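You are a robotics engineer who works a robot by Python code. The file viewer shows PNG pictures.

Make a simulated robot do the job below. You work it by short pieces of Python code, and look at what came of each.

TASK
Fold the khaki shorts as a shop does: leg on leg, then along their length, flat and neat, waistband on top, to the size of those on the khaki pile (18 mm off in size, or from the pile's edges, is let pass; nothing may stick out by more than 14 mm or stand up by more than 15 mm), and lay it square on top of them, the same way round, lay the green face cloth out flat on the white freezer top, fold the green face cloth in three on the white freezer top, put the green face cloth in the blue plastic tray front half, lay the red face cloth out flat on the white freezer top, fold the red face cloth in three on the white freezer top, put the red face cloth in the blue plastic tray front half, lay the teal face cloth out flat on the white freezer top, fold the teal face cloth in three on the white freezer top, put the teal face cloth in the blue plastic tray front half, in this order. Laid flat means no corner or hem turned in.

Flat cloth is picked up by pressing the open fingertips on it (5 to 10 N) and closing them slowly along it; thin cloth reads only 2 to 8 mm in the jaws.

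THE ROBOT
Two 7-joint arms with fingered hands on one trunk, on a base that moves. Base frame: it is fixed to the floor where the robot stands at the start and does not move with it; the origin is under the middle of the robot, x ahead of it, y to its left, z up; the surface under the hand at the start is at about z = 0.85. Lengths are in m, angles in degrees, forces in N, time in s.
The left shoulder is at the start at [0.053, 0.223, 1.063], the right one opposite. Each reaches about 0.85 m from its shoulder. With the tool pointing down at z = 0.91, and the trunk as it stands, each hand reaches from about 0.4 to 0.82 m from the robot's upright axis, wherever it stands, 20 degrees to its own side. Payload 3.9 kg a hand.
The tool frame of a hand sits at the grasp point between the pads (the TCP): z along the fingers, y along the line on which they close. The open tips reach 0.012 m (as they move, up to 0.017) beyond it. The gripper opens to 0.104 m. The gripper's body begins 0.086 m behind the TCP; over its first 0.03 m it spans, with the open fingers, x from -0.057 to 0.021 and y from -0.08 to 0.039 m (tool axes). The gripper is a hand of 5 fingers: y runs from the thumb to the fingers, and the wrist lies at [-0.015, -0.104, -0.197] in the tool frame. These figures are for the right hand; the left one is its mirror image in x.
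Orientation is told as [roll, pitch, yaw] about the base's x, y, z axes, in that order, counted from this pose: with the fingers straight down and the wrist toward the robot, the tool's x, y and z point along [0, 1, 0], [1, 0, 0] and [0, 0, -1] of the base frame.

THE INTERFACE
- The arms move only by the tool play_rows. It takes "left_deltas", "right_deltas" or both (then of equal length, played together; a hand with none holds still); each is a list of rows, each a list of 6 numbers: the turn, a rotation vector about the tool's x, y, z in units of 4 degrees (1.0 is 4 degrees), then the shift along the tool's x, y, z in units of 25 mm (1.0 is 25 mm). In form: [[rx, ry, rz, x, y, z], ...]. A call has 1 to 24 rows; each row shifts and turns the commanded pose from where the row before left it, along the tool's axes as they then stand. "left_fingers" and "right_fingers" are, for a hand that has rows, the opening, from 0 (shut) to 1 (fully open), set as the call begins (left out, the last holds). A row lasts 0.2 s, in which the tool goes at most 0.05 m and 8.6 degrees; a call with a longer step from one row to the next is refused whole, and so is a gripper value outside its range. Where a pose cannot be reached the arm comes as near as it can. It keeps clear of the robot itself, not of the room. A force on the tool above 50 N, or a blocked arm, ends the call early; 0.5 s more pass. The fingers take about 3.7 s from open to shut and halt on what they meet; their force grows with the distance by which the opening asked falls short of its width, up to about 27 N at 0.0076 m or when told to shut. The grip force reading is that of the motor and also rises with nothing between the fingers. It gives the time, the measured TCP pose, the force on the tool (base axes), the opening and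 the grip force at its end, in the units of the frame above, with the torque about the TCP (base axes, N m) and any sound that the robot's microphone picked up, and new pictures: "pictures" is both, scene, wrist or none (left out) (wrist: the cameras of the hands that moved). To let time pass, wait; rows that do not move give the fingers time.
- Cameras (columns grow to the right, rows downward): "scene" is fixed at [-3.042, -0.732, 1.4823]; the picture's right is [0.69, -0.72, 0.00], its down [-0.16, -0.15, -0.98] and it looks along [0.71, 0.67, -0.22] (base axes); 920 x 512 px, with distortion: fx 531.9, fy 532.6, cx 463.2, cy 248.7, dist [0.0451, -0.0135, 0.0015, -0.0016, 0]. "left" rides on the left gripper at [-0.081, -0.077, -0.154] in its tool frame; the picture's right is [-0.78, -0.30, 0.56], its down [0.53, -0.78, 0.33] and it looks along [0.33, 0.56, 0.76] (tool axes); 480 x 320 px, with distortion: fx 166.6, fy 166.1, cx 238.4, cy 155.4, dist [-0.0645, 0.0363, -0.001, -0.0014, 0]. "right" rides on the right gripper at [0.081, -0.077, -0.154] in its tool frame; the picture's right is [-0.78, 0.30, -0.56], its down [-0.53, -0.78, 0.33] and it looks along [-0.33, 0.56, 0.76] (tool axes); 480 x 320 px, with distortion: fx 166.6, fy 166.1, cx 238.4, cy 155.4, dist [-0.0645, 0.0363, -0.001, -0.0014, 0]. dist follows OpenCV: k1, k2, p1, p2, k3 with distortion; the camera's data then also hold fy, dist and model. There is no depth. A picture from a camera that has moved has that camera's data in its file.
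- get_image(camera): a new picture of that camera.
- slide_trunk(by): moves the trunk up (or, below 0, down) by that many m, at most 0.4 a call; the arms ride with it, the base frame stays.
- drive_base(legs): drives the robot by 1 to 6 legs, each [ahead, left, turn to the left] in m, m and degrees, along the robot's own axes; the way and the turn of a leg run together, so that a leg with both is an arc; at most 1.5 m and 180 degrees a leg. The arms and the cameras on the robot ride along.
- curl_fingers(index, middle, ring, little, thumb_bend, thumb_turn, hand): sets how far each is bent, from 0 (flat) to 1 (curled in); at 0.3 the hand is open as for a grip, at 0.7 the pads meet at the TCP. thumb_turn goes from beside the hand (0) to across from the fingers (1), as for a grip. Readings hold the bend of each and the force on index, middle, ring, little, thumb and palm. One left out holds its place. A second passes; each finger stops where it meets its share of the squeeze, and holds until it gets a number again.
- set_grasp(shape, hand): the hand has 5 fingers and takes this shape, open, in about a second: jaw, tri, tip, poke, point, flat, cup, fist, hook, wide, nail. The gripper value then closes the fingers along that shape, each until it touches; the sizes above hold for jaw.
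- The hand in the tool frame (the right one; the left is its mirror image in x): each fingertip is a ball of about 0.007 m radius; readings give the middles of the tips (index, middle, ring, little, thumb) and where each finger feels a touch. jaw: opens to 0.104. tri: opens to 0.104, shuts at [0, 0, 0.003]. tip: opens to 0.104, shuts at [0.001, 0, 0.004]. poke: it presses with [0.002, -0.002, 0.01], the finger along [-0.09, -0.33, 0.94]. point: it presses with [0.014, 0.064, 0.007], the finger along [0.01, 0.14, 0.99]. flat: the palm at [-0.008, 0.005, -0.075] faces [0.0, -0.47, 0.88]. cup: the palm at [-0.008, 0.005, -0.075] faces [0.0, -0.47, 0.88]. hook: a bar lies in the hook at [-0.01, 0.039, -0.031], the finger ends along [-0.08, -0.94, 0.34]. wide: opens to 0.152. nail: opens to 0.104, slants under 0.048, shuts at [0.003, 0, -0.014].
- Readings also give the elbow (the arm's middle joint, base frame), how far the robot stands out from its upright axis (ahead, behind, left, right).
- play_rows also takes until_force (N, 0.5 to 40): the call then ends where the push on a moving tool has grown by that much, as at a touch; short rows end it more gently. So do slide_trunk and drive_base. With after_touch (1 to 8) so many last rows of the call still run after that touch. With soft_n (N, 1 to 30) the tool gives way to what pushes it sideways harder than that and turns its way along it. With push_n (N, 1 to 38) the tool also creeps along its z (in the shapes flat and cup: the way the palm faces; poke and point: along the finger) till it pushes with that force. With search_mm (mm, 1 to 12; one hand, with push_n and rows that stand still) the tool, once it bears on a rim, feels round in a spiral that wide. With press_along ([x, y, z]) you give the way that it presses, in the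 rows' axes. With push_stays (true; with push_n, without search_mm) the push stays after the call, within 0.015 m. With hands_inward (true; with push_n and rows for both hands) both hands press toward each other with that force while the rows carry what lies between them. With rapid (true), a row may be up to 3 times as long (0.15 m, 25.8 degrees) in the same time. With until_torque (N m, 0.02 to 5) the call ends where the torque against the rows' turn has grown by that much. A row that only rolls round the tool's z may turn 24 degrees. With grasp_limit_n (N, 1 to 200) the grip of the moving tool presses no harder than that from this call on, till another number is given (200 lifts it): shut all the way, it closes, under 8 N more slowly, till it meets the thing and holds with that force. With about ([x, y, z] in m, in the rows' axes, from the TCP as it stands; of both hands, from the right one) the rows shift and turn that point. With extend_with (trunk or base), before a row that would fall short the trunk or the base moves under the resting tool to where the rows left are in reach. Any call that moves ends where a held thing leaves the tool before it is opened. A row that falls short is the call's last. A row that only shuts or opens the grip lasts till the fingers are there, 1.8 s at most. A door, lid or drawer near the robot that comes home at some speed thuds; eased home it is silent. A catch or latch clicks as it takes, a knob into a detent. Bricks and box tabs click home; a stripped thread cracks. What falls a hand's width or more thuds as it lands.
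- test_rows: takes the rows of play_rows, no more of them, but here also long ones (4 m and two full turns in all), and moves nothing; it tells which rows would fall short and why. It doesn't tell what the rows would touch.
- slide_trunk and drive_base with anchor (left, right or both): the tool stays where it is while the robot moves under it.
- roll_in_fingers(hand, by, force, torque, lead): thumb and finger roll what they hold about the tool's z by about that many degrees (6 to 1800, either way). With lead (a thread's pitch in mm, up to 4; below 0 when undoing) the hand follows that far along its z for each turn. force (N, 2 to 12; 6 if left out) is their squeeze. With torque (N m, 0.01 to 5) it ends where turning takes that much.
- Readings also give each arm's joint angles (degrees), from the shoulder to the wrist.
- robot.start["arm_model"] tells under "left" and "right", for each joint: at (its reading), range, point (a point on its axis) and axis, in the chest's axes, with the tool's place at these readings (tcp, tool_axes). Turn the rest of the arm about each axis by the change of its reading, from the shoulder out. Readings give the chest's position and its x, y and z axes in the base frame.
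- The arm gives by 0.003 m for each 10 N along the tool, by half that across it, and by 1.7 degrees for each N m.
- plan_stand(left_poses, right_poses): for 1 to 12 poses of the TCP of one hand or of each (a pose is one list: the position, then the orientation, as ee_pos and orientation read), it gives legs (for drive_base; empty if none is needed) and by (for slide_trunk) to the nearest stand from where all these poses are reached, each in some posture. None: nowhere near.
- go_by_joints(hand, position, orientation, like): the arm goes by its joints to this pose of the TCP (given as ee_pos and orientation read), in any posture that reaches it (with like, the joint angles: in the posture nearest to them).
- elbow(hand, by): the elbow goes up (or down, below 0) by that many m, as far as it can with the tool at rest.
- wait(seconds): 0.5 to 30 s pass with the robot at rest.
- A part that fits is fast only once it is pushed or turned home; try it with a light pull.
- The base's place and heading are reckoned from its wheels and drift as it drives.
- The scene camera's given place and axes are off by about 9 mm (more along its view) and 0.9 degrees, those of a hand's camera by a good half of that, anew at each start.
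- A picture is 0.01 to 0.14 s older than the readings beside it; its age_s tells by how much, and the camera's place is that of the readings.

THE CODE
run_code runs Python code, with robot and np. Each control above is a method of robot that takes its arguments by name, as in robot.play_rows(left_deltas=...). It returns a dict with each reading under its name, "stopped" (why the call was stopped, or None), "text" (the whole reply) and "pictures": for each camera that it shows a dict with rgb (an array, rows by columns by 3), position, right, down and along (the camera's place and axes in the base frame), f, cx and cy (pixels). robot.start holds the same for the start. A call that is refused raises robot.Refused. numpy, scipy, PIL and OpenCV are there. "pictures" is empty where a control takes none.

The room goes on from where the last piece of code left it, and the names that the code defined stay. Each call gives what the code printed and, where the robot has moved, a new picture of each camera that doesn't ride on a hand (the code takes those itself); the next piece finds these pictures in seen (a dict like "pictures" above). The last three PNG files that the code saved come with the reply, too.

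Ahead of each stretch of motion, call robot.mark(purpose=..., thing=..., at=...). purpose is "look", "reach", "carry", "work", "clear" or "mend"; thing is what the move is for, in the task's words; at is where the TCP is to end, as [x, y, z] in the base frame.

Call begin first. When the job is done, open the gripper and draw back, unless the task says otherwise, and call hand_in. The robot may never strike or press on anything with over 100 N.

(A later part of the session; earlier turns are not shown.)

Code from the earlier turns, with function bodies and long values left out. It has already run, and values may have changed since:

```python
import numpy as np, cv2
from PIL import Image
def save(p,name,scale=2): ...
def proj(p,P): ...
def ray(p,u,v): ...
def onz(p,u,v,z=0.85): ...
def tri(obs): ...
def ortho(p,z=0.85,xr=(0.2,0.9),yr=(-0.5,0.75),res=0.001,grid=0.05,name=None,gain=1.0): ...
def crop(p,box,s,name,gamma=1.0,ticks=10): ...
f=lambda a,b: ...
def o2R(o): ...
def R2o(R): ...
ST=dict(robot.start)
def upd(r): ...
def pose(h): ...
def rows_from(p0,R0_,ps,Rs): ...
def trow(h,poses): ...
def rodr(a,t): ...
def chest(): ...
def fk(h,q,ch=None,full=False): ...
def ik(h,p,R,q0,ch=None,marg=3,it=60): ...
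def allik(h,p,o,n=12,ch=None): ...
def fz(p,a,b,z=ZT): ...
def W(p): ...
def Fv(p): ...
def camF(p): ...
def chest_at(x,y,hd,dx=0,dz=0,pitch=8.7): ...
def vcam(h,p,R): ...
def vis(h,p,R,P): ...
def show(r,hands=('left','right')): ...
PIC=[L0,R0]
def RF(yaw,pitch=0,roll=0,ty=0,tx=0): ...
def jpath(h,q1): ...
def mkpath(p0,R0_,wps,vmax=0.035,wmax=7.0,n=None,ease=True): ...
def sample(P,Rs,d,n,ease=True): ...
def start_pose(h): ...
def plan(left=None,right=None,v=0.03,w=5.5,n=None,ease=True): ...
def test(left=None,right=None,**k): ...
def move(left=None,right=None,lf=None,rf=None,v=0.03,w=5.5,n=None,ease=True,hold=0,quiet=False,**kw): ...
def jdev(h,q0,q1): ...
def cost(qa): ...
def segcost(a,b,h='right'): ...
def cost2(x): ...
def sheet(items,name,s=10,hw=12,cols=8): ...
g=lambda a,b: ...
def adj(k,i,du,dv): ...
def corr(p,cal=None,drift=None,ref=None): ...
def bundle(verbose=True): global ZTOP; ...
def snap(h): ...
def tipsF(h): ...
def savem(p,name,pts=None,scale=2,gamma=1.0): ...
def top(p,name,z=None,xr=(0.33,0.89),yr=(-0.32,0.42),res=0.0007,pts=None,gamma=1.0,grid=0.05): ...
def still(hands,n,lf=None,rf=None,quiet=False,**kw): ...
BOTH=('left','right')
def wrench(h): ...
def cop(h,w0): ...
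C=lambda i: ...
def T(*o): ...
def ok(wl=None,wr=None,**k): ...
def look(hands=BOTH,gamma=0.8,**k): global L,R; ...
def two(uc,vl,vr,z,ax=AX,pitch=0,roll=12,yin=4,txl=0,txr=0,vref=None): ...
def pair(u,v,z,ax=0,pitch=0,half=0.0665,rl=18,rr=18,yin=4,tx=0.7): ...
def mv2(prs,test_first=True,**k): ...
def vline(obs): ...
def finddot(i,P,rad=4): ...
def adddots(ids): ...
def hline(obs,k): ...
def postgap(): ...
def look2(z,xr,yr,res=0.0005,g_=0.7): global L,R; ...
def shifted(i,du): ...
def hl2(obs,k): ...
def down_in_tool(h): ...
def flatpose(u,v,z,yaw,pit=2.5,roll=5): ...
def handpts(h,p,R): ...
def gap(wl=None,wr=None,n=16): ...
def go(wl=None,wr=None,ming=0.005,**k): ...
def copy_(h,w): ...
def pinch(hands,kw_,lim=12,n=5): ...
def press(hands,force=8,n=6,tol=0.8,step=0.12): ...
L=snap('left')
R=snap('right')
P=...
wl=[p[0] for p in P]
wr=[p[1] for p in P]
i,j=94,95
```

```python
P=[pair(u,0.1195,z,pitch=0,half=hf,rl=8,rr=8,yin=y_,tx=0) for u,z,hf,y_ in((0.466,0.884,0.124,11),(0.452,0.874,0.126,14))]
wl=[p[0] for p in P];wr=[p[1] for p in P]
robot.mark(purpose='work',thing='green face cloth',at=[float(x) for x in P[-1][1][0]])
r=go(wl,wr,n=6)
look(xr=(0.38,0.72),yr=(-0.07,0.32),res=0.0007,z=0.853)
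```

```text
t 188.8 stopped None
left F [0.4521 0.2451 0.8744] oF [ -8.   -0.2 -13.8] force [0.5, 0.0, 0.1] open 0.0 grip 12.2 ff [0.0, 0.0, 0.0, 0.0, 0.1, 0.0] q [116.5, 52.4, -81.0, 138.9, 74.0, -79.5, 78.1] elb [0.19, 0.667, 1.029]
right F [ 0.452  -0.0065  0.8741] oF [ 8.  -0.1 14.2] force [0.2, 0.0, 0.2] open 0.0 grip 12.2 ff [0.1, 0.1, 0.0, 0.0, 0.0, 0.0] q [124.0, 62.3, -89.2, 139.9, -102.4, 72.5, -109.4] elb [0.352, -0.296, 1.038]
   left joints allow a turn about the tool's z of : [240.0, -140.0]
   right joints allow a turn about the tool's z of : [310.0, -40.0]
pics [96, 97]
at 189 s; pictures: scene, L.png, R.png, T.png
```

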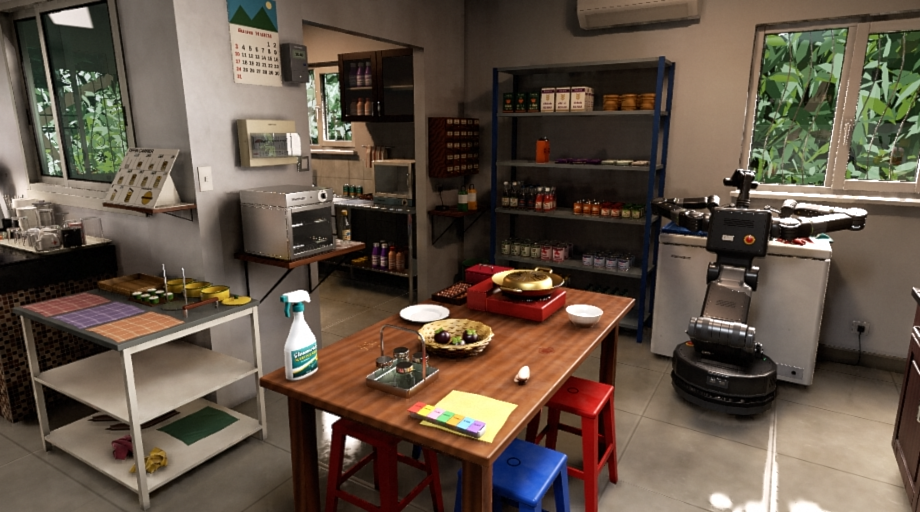

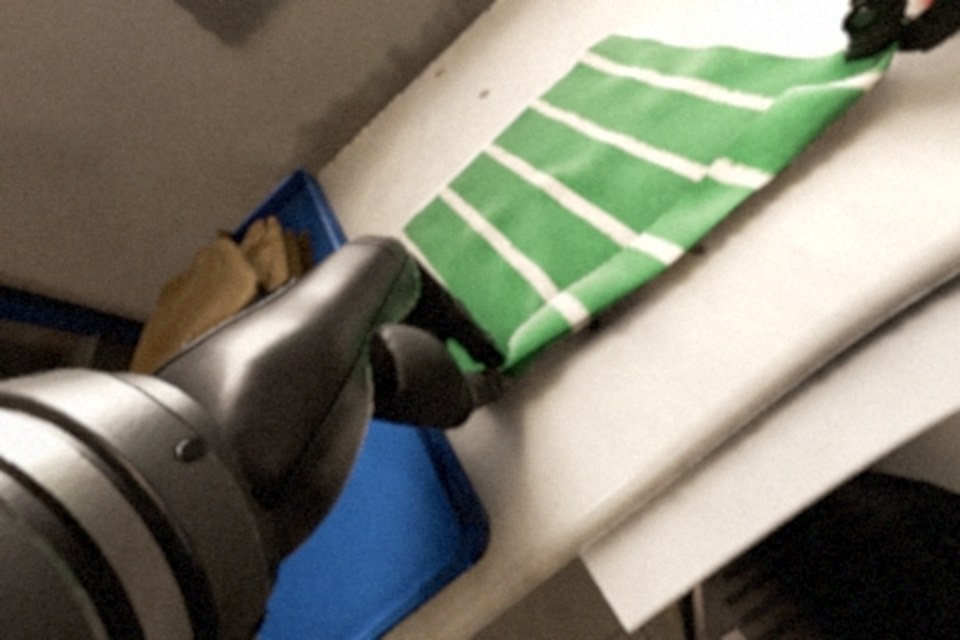

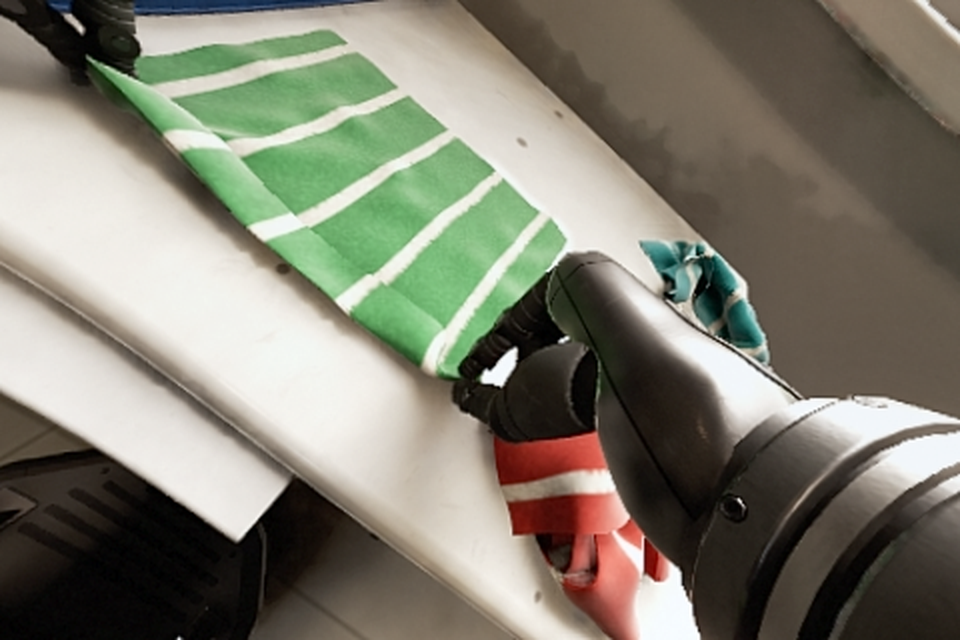

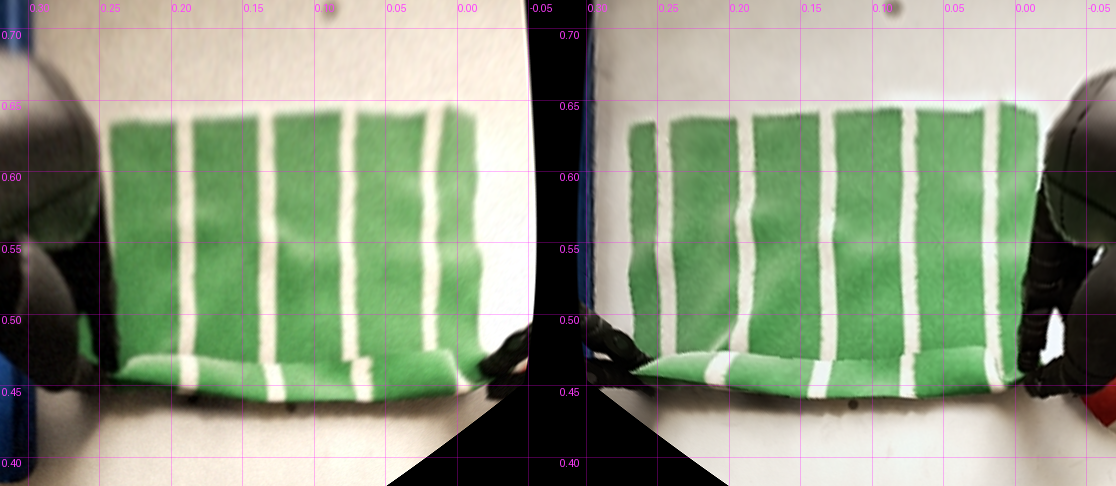

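```python
robot.mark(purpose='clear',thing='green face cloth',at=[float(x) for x in W((0.49,0.02,0.895))])
P0=pair(0.449,0.1195,0.874,pitch=-2,half=0.126,rl=8,rr=8,yin=14,tx=0)
r=go([P0[0]],[P0[1]],lf=0.16,rf=0.16,n=2,hold=2,quiet=True)
P=[pair(u,0.125,z,pitch=pt,half=hf,rl=10,rr=10,yin=12,tx=0) for u,z,hf,pt in((0.455,0.895,0.122,-4),(0.49,0.898,0.105,-8))]
r=go([p[0] for p in P],[p[1] for p in P],n=5)
look(xr=(0.38,0.72),yr=(-0.07,0.32),res=0.0007,z=0.853)
```

```text
t 191.7 stopped None
left F [0.4889 0.23   0.8979] oF [-11.6   7.9 -12.5] force [0.6, 0.3, 0.2] open 0.0205 grip 0.0 ff [0.0, 0.0, 0.0, 0.1, 0.0, 0.1] q [117.0, 46.6, -79.3, 123.8, 84.5, -80.5, 71.4] elb [0.217, 0.649, 1.038]
right F [0.4901 0.02   0.8982] oF [11.7  7.8 12.1] force [-0.1, 0.0, 0.0] open 0.0179 grip 0.0 ff [0.0, 0.0, 0.1, 0.0, 0.0, 0.0] q [125.3, 52.6, -88.9, 124.7, -91.7, 74.2, -112.2] elb [0.384, -0.255, 1.059]
   left joints allow a turn about the tool's z of : [210.0, -150.0]
   right joints allow a turn about the tool's z of : [320.0, -40.0]
pics [98, 99]
at 192 s; pictures: scene, L.png, R.png, T.png
```

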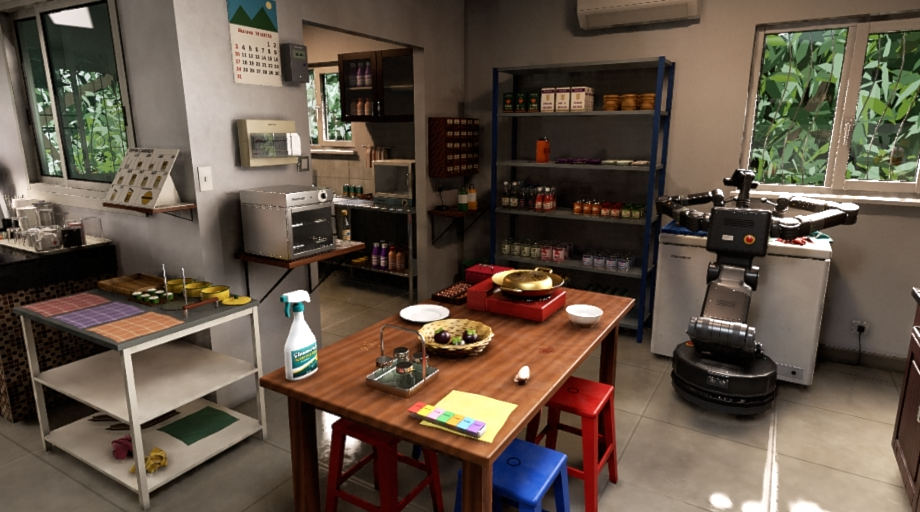

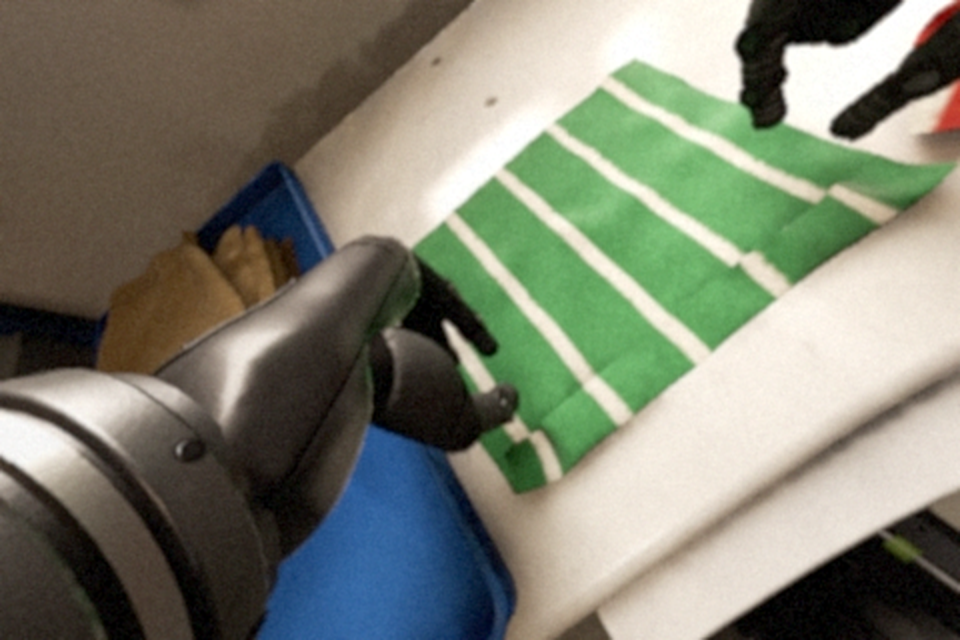

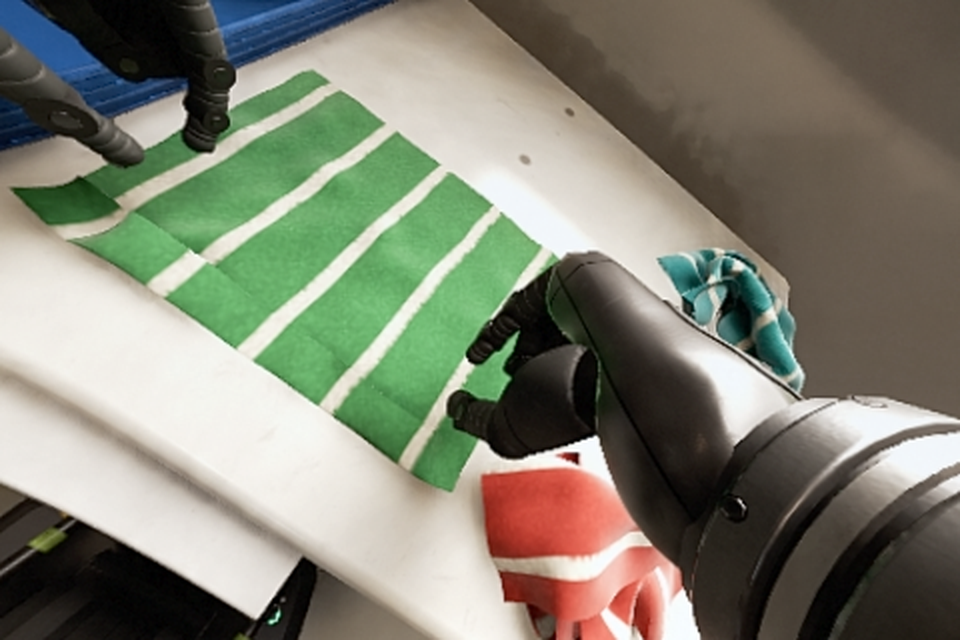

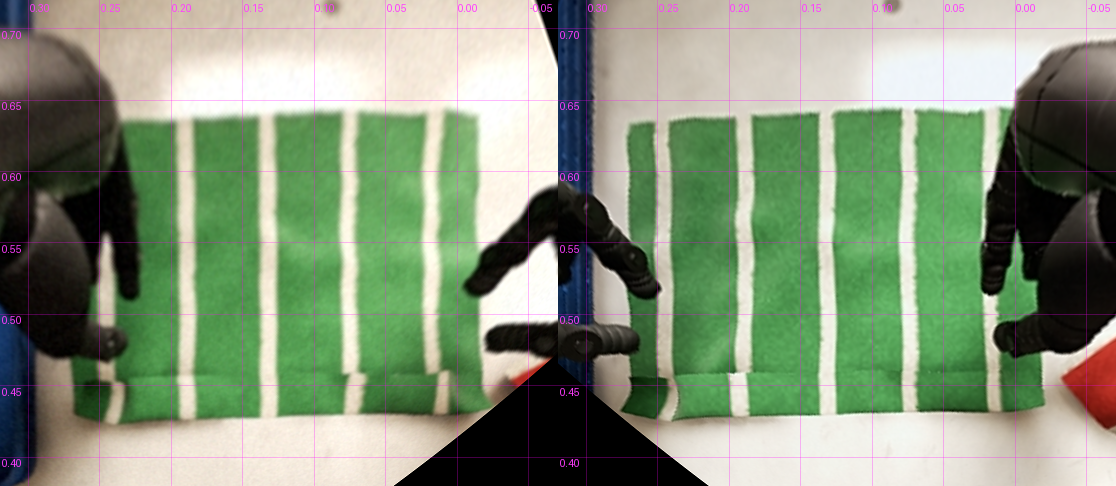

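```python
crop(L,(200,20,480,250),4,'L.png',1.0);crop(R,(0,25,290,250),4,'R.png',1.0)
i,j=98,99
for nm,a,b in(('far2',(452,214),(388,126)),('far3',(502,172),(444,168)),('far4',(551,127),(497,210)),('lip2',(593,380),(199,254)),('lip4',(748,255),(346,380)),('fold2',(625,422),(158,291)),('fold3',(704,358),(245,355)),('fold4',(783,292),(327,408)),('fold5',(889,217),(407,466)),('cornerR',(958,163),(452,491)),('cornerL',(517,492),(10,187)),('tipL',(505,455),(82,177))):
    print(nm,end=' ');T((i,*g(*a)),(j,*g(*b)))
```

```text
far2 [0.6307 0.1884 0.859 ] [(-0.4, -0.5), (-0.3, 0.5)]
far3 [0.637  0.132  0.8541] [(-0.7, -0.9), (-0.6, 0.9)]
far4 [0.6421 0.0739 0.8515] [(-0.3, -0.4), (-0.3, 0.4)]
lip2 [0.4568 0.189  0.8629] [(-1.1, -1.3), (-1.4, 1.1)]
lip4 [0.4545 0.075  0.8632] [(1.8, 1.2), (1.1, -1.5)]
fold2 [0.4284 0.1901 0.8548] [(-1.1, -1.3), (-1.6, 1.1)]
fold3 [0.4293 0.1312 0.8506] [(-0.7, -0.6), (-0.7, 0.6)]
fold4 [0.4324 0.0736 0.8509] [(-1.2, -0.9), (-0.9, 1.0)]
fold5 [0.4326 0.0129 0.8547] [(-1.7, -0.7), (-0.7, 1.1)]
cornerR [ 0.4361 -0.0184  0.8592] [(-1.8, -0.5), (-0.5, 0.9)]
cornerL [0.4316 0.2623 0.8677] [(-0.6, -0.9), (-1.6, 0.5)]
tipL [0.453  0.2577 0.8645] [(-1.1, -1.7), (-2.4, 1.1)]
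at 192 s; pictures: L.png, R.png
```

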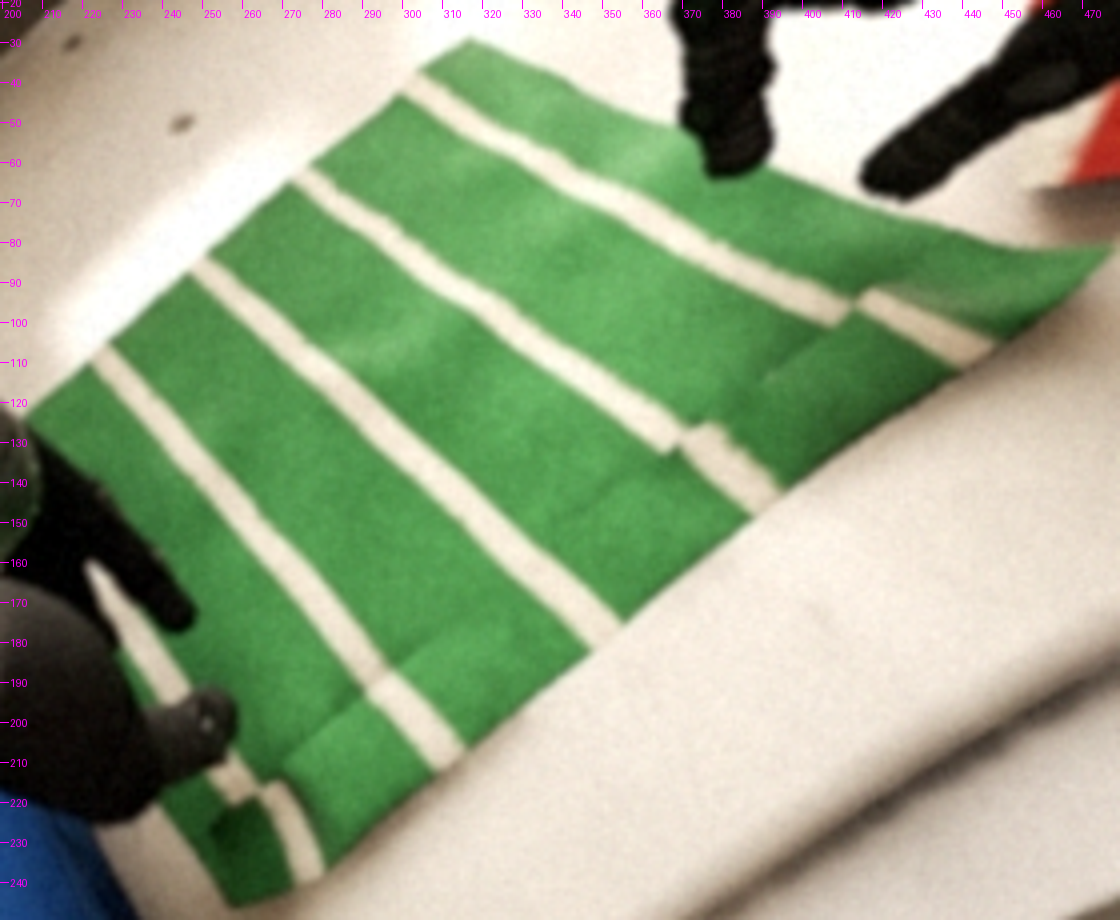

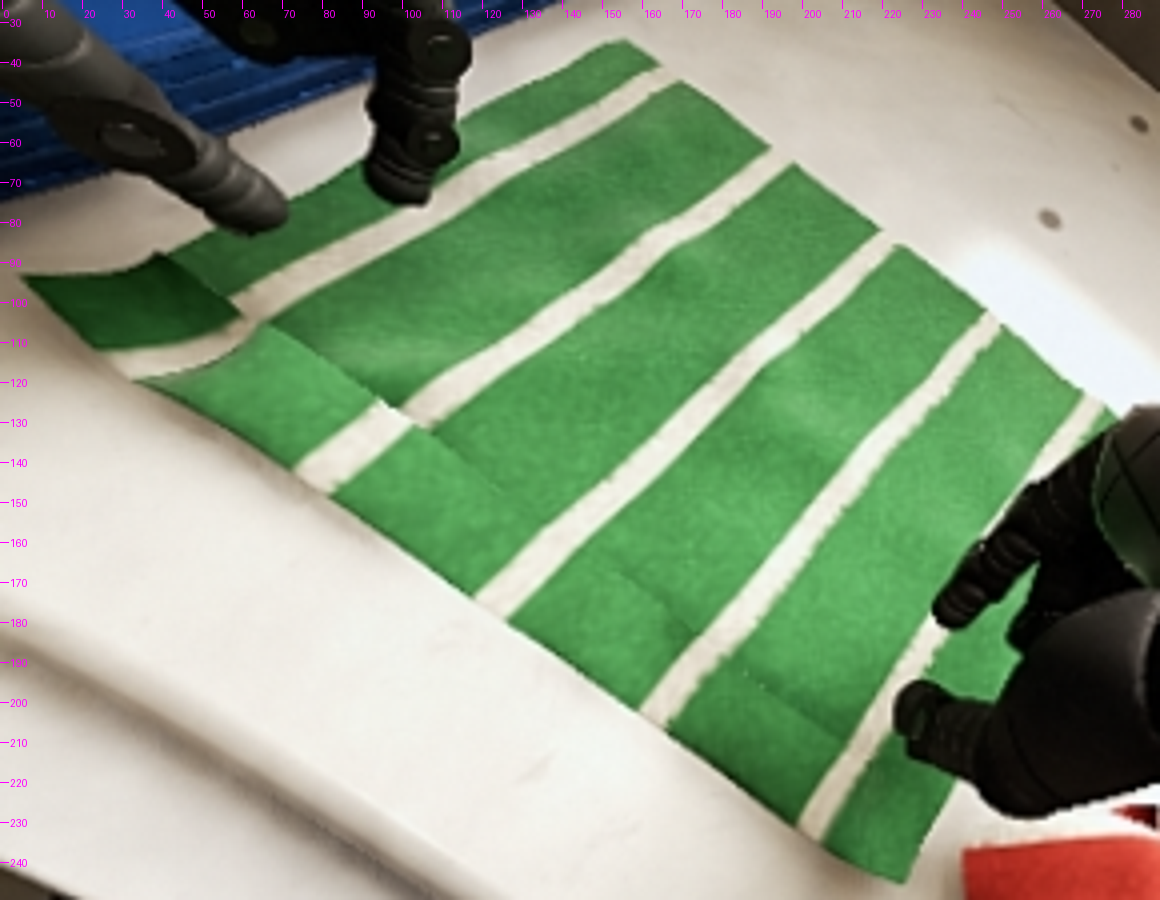

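```python
from scipy.ndimage import map_coordinates
def samp(q,P,ch=0):
    uv=proj(q,P);a=np.asarray(q['rgb']).astype(float)[...,ch]
    return map_coordinates(a,[uv[...,1],uv[...,0]],order=1)
def stripe_prof(i,j,v0,us,z0=0.853,ch=0,w=0.016):
    out=[];qs=[C(i),C(j)]
    for u in us:
        vs=v0+np.linspace(-w,w,81);cs=[]
        for q in qs:
            P=np.stack(np.broadcast_arrays(u+np.linspace(-.003,.003,7)[:,None],vs[None],z0),-1)
            s=samp(q,P,ch).mean(0);lo=np.percentile(s,25);s=np.clip((s-lo)/(s.max()-lo)-0.3,0,0.4)
            cs.append((s*vs).sum()/s.sum())
        a,b=[np.asarray(q['position']) for q in qs]
        ka=(a[1]-cs[0])/(a[2]-z0);kb=(b[1]-cs[1])/(b[2]-z0)
        out.append(z0+(cs[1]-cs[0])/(ka-kb))
    return np.array(out)
print(C(98)['position'],C(99)['position'])
us=np.arange(0.47,0.635,0.01)
print(np.round(us,2))
for ij in((98,99),(96,97)):
  for v0 in(0.189,0.132,0.075):
    print(np.round((stripe_prof(*ij,v0,us)-0.85)*1000,1))
```

```text
[0.4277 0.2007 1.0705] [0.4321 0.0545 1.0789]
[0.47 0.48 0.49 0.5  0.51 0.52 0.53 0.54 0.55 0.56 0.57 0.58 0.59 0.6  0.61 0.62 0.63]
[4.5 5.3 5.  4.  3.2 2.7 2.1 1.9 2.7 3.9 3.7 1.6 1.  0.8 0.9 1.2 1.6]
[1.5 1.4 1.3 1.2 1.3 1.6 2.5 3.7 5.  3.6 1.7 1.8 1.5 0.8 1.  1.5 1.4]
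[1.  0.8 1.1 1.  1.  1.6 3.  3.1 2.1 1.5 1.3 1.  1.2 0.5 0.9 1.3 1.7]
[13.8  7.3  7.4  4.3  2.7  2.2  1.6  1.4  2.3  3.6  3.5  1.2  0.5  0.4  0.5  0.7  1. ]
[1.3 0.8 0.6 0.6 0.5 0.9 1.4 2.5 4.  3.2 1.1 1.1 0.8 0.3 0.2 0.8 0.8]
[ 6.8  0.1  0.2  0.1  0.2  0.7  1.5  1.3  0.7  0.6  0.5  0.3  0.5 -0.   0.2  0.7  0.9]
at 192 s; pictures: none, as the robot has not moved
```

```python
us=np.array([0.437,0.443,0.449,0.453,0.465,0.475,0.485])
for v0 in(0.243,0.191,0.132,0.073,0.013):
    print(v0,np.round((stripe_prof(98,99,v0,us,z0=0.856,w=0.02)-0.85)*1000,1))
Image.fromarray(np.vstack([top(PIC[k],None,z=0.858,xr=(0.41,0.50),yr=(-0.04,0.29),res=0.0003,grid=0.02) for k in(98,99)])).save('T.png')
print(ST['left_fingertips'],ST['right_fingertips'])
```

```text
0.243 [ 4.7  3.3  1.7 -4.   2.4 26.5 17. ]
0.191 [9.3 9.6 9.5 9.2 3.8 5.  5.3]
0.132 [2.2 2.4 2.6 2.7 1.5 1.4 1.1]
0.073 [4.  5.5 7.2 8.7 1.  0.9 1.1]
0.013 [ 8.2  9.9 11.1 11.5  0.3  1.1  3.1]
[[-0.0009, 0.0155, 0.0032], [0.0077, -0.0042, -0.047], [0.0249, -0.007, -0.0554], [0.0354, -0.0078, -0.0618], [0.0007, -0.0164, 0.0028]] [[0.0005, 0.0163, 0.0044], [-0.0086, -0.0038, -0.0469], [-0.0253, -0.007, -0.0545], [-0.0368, -0.0084, -0.0623], [-0.0003, -0.0173, 0.0032]]
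at 192 s; pictures: T.png
```

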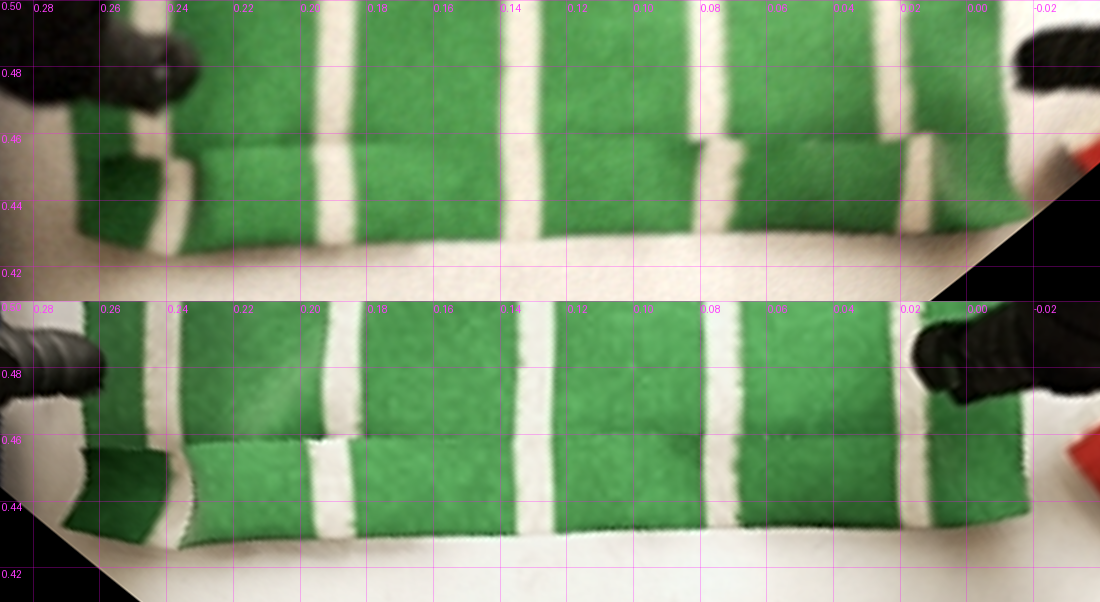

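```python
def tip_pose(h,P,Rm,k=0,tip=None):
    t=np.array(ST[h+'_fingertips'][k]) if tip is None else np.array(tip)
    return W(P)-Rm@t,Rm
def Rpair(pitch=0,rl=8,rr=8,yin=4,tx=0,ax=0):
    p=pair(0,0,0,ax=ax,pitch=pitch,rl=rl,rr=rr,yin=yin,tx=tx);return p[0][1],p[1][1]
Rl,Rr=Rpair(-24,10,10,10)
tl=(-0.001,0.033,0.003);tr=(0.001,0.033,0.004)
wl=[tip_pose('left',(0.481,0.250,0.872),Rl,tip=tl)];wr=[tip_pose('right',(0.483,0.035,0.872),Rr,tip=tr)]
wl2=wl+[tip_pose('left',(0.405,0.250,0.861),Rl,tip=tl)];wr2=wr+[tip_pose('right',(0.405,0.035,0.861),Rr,tip=tr)]
print(gap(wl2,wr2),ok(wl2,wr2))
robot.mark(purpose='work',thing='green face cloth',at=[float(x) for x in wr2[-1][0]])
r=go(wl,wr,lf=0.5,rf=0.5,n=6,hold=1)
for h in BOTH:print(np.round(tipsF(h)[[0,4]],4))
look(xr=(0.38,0.72),yr=(-0.07,0.32),res=0.0007,z=0.853)
```

```text
0.074 True
t 193.5 stopped None
left F [0.4535 0.2571 0.8876] oF [-14.7  23.4 -10.7] force [0.5, 0.5, -0.3] open 0.0509 grip 0.0 ff [0.1, 0.0, 0.0, 0.1, 0.0, 0.0] q [115.3, 49.8, -78.4, 120.8, 98.7, -85.9, 69.6] elb [0.203, 0.659, 1.029]
right F [0.4552 0.0278 0.8884] oF [14.6 23.5 10.9] force [0.2, 0.2, -0.3] open 0.0515 grip 0.0 ff [0.1, 0.0, 0.1, 0.0, 0.1, 0.1] q [123.9, 49.3, -88.5, 120.2, -78.4, 80.1, -111.0] elb [0.396, -0.239, 1.059]
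   left joints allow a turn about the tool's z of : [170.0, -140.0]
   right joints allow a turn about the tool's z of : [320.0, -50.0]
[[0.4816 0.2511 0.871 ]
 [0.4222 0.2623 0.899 ]]
[[0.4835 0.0336 0.8712]
 [0.4233 0.0226 0.8996]]
pics [100, 101]
at 193 s; pictures: scene, L.png, R.png, T.png
```

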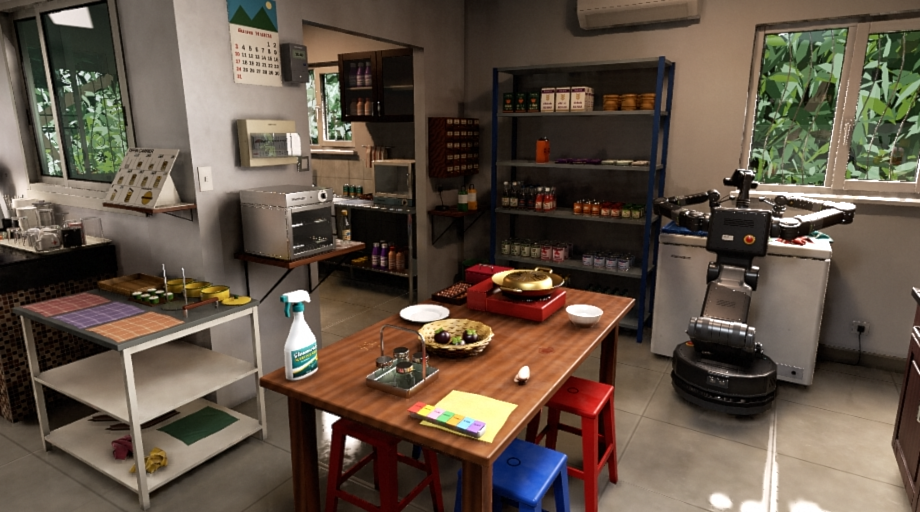

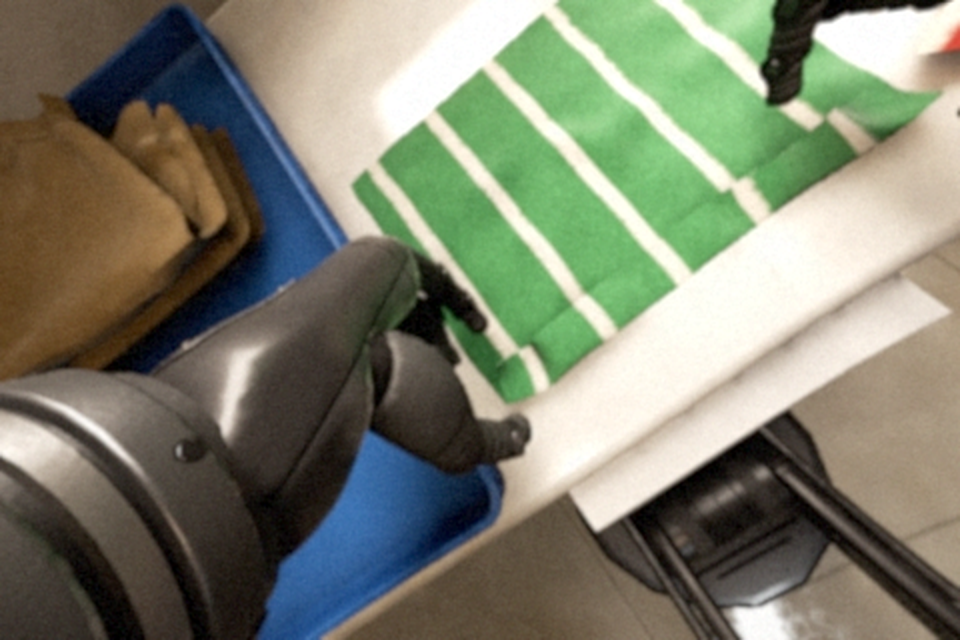

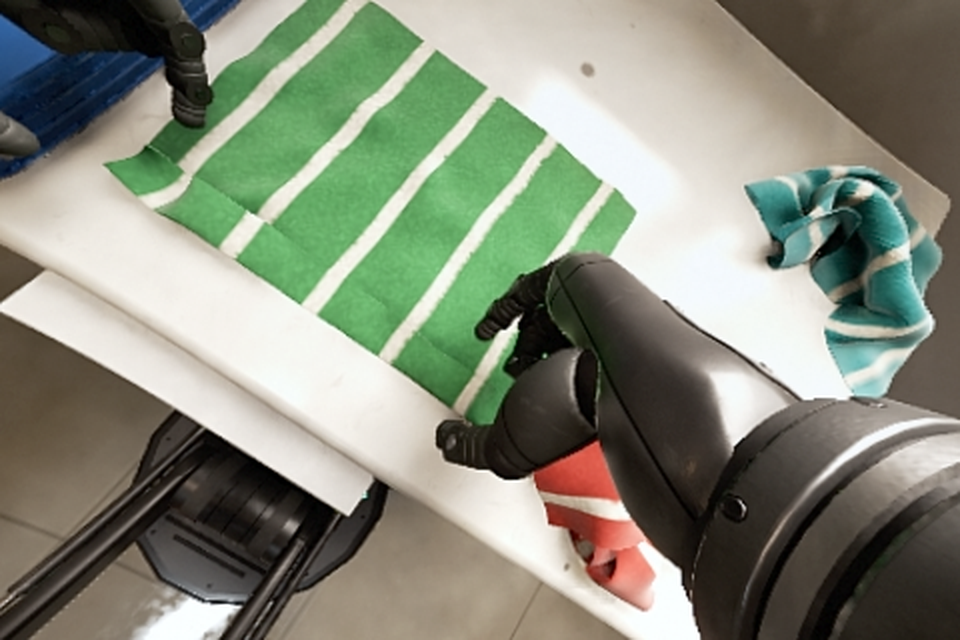

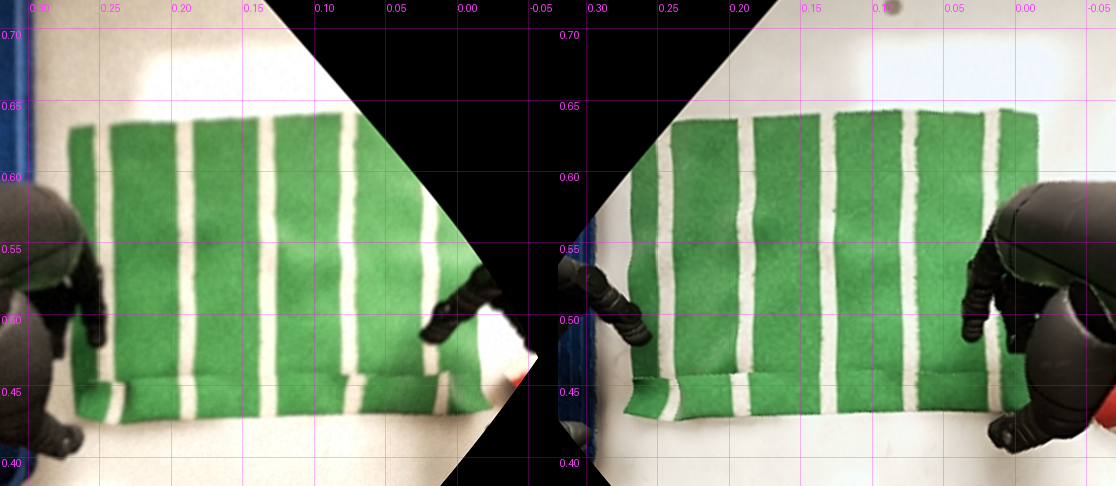

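```python
for h in BOTH:print(np.round(tipsF(h),4))
zb=0.8607
wl=[tip_pose('left',P,Rl) for P in((0.475,0.248,zb+0.002),(0.468,0.248,zb),(0.444,0.248,zb))]
wr=[tip_pose('right',P,Rr) for P in((0.477,0.035,zb+0.002),(0.470,0.035,zb),(0.447,0.035,zb))]
if min(tipsF('left')[1:4,2])>0.895:
    r=go(wl,wr,n=7)
    for h in BOTH:print(np.round(tipsF(h)[[0,4]],4))
    look(xr=(0.38,0.72),yr=(-0.07,0.32),res=0.0007,z=0.853)
```

```text
[[0.4816 0.2511 0.871 ]
 [0.4703 0.2737 0.9292]
 [0.4727 0.2923 0.9338]
 [0.4755 0.3038 0.9373]
 [0.4222 0.2623 0.899 ]]
[[ 0.4835  0.0336  0.8712]
 [ 0.4725  0.0106  0.9295]
 [ 0.4743 -0.0074  0.9337]
 [ 0.4773 -0.0202  0.9385]
 [ 0.4233  0.0226  0.8996]]
t 195.4 stopped None
left F [0.4159 0.2546 0.8782] oF [-14.4  23.9 -11. ] force [0.5, 0.5, -0.4] open 0.0509 grip 0.0 ff [0.0, 0.0, 0.1, 0.0, 0.0, 0.1] q [116.8, 51.7, -79.4, 128.4, 99.6, -84.7, 74.9] elb [0.193, 0.6651, 1.031]
right F [0.4187 0.029  0.8785] oF [14.4 23.9 10.8] force [0.2, -0.2, -0.4] open 0.0515 grip 0.1 ff [0.0, 0.0, 0.0, 0.0, 0.1, 0.0] q [125.0, 51.3, -88.9, 127.8, -78.3, 79.3, -105.5] elb [0.389, -0.249, 1.058]
   left joints allow a turn about the tool's z of : [220.0, -140.0]
   right joints allow a turn about the tool's z of : [320.0, -50.0]
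[[0.4438 0.2485 0.8613]
 [0.3848 0.2599 0.8899]]
[[0.4469 0.0346 0.8611]
 [0.3868 0.0238 0.8899]]
pics [102, 103]
at 195 s; pictures: scene, L.png, R.png, T.png
```

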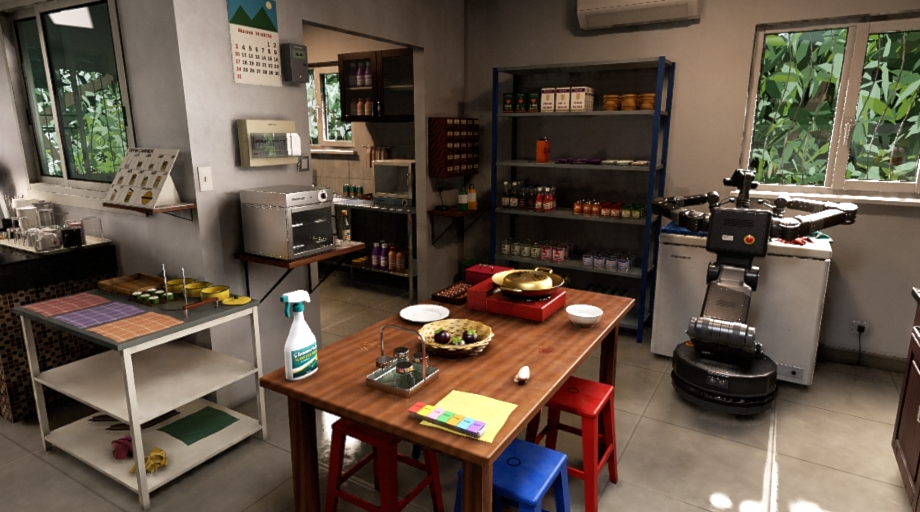

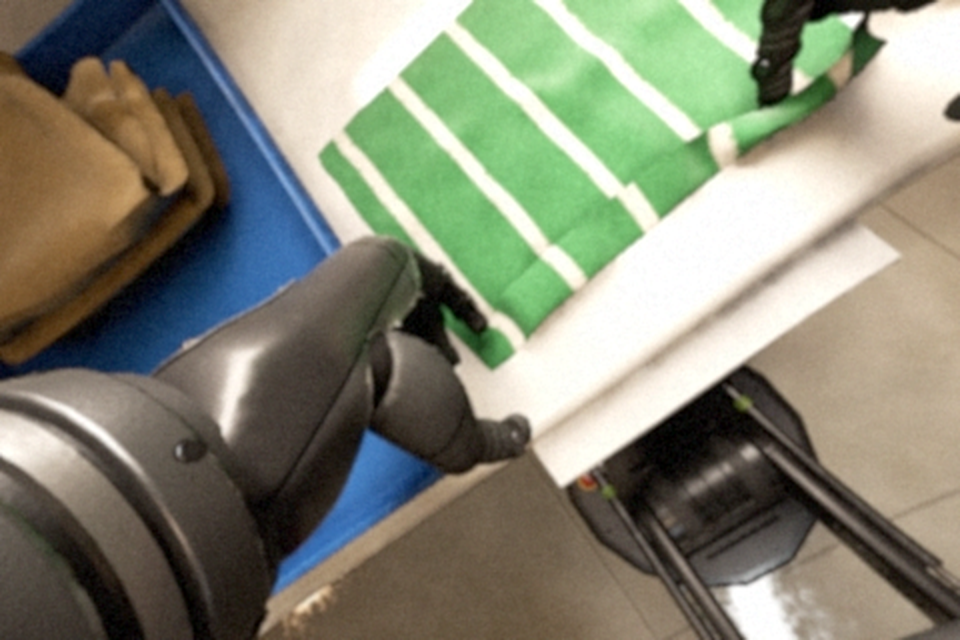

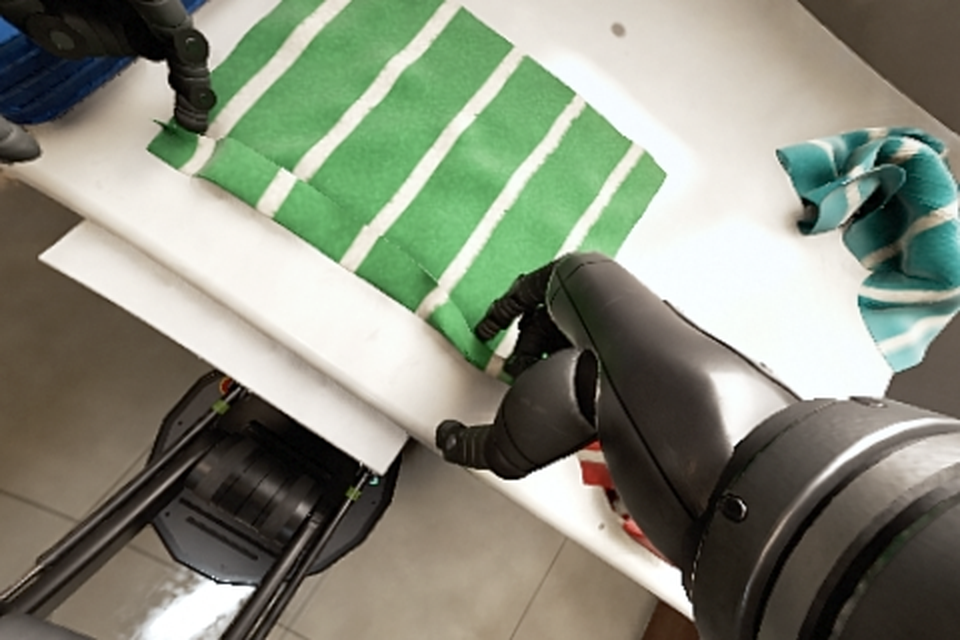

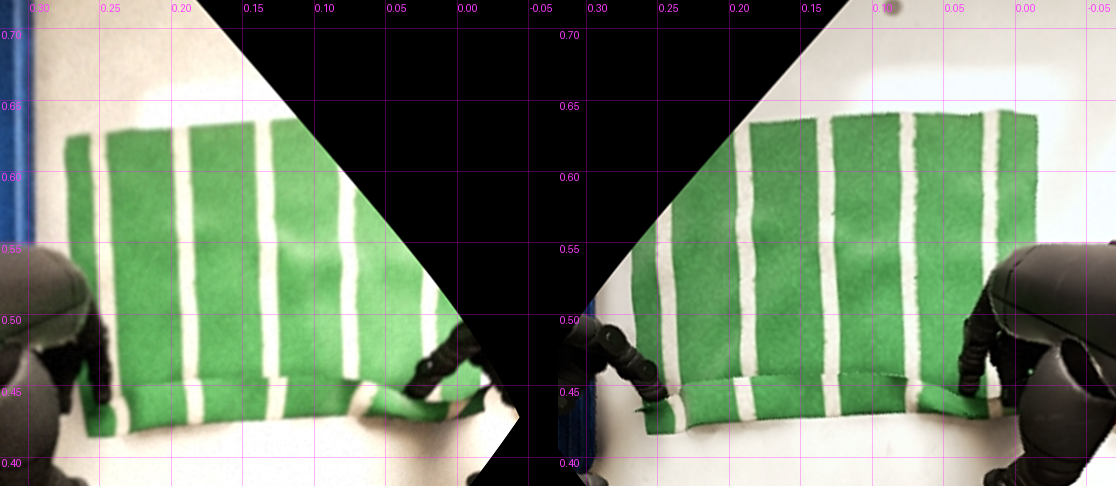

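```python
wl=[tip_pose('left',P,Rl) for P in((0.433,0.246,0.867),(0.419,0.243,0.871),(0.404,0.238,0.868),(0.396,0.233,0.865))]
wr=[tip_pose('right',P,Rr) for P in((0.438,0.037,0.864),(0.428,0.040,0.866),(0.418,0.044,0.865),(0.411,0.048,0.864))]
r=go(wl,wr,n=8)
look(xr=(0.36,0.70),yr=(-0.07,0.32),res=0.0007,z=0.853)
```

```text
t 197.5 stopped None
left F [0.3674 0.2388 0.8813] oF [-14.   23.5 -10.9] force [0.3, 0.3, -0.3] open 0.0509 grip 0.0 ff [0.0, 0.0, 0.0, 0.0, 0.0, 0.0] q [118.9, 49.9, -77.3, 136.8, 101.5, -85.1, 85.4] elb [0.199, 0.659, 1.041]
right F [0.3825 0.0423 0.8816] oF [14.6 23.5 10.9] force [-0.1, 0.3, -0.2] open 0.0515 grip 0.0 ff [0.0, 0.1, 0.0, 0.0, 0.1, 0.0] q [126.4, 50.4, -86.9, 134.2, -77.3, 79.1, -97.8] elb [0.389, -0.245, 1.066]
   left joints allow a turn about the tool's z of : [240.0, -130.0]
   right joints allow a turn about the tool's z of : [310.0, -60.0]
pics [104, 105]
at 197 s; pictures: scene, L.png, R.png, T.png
```

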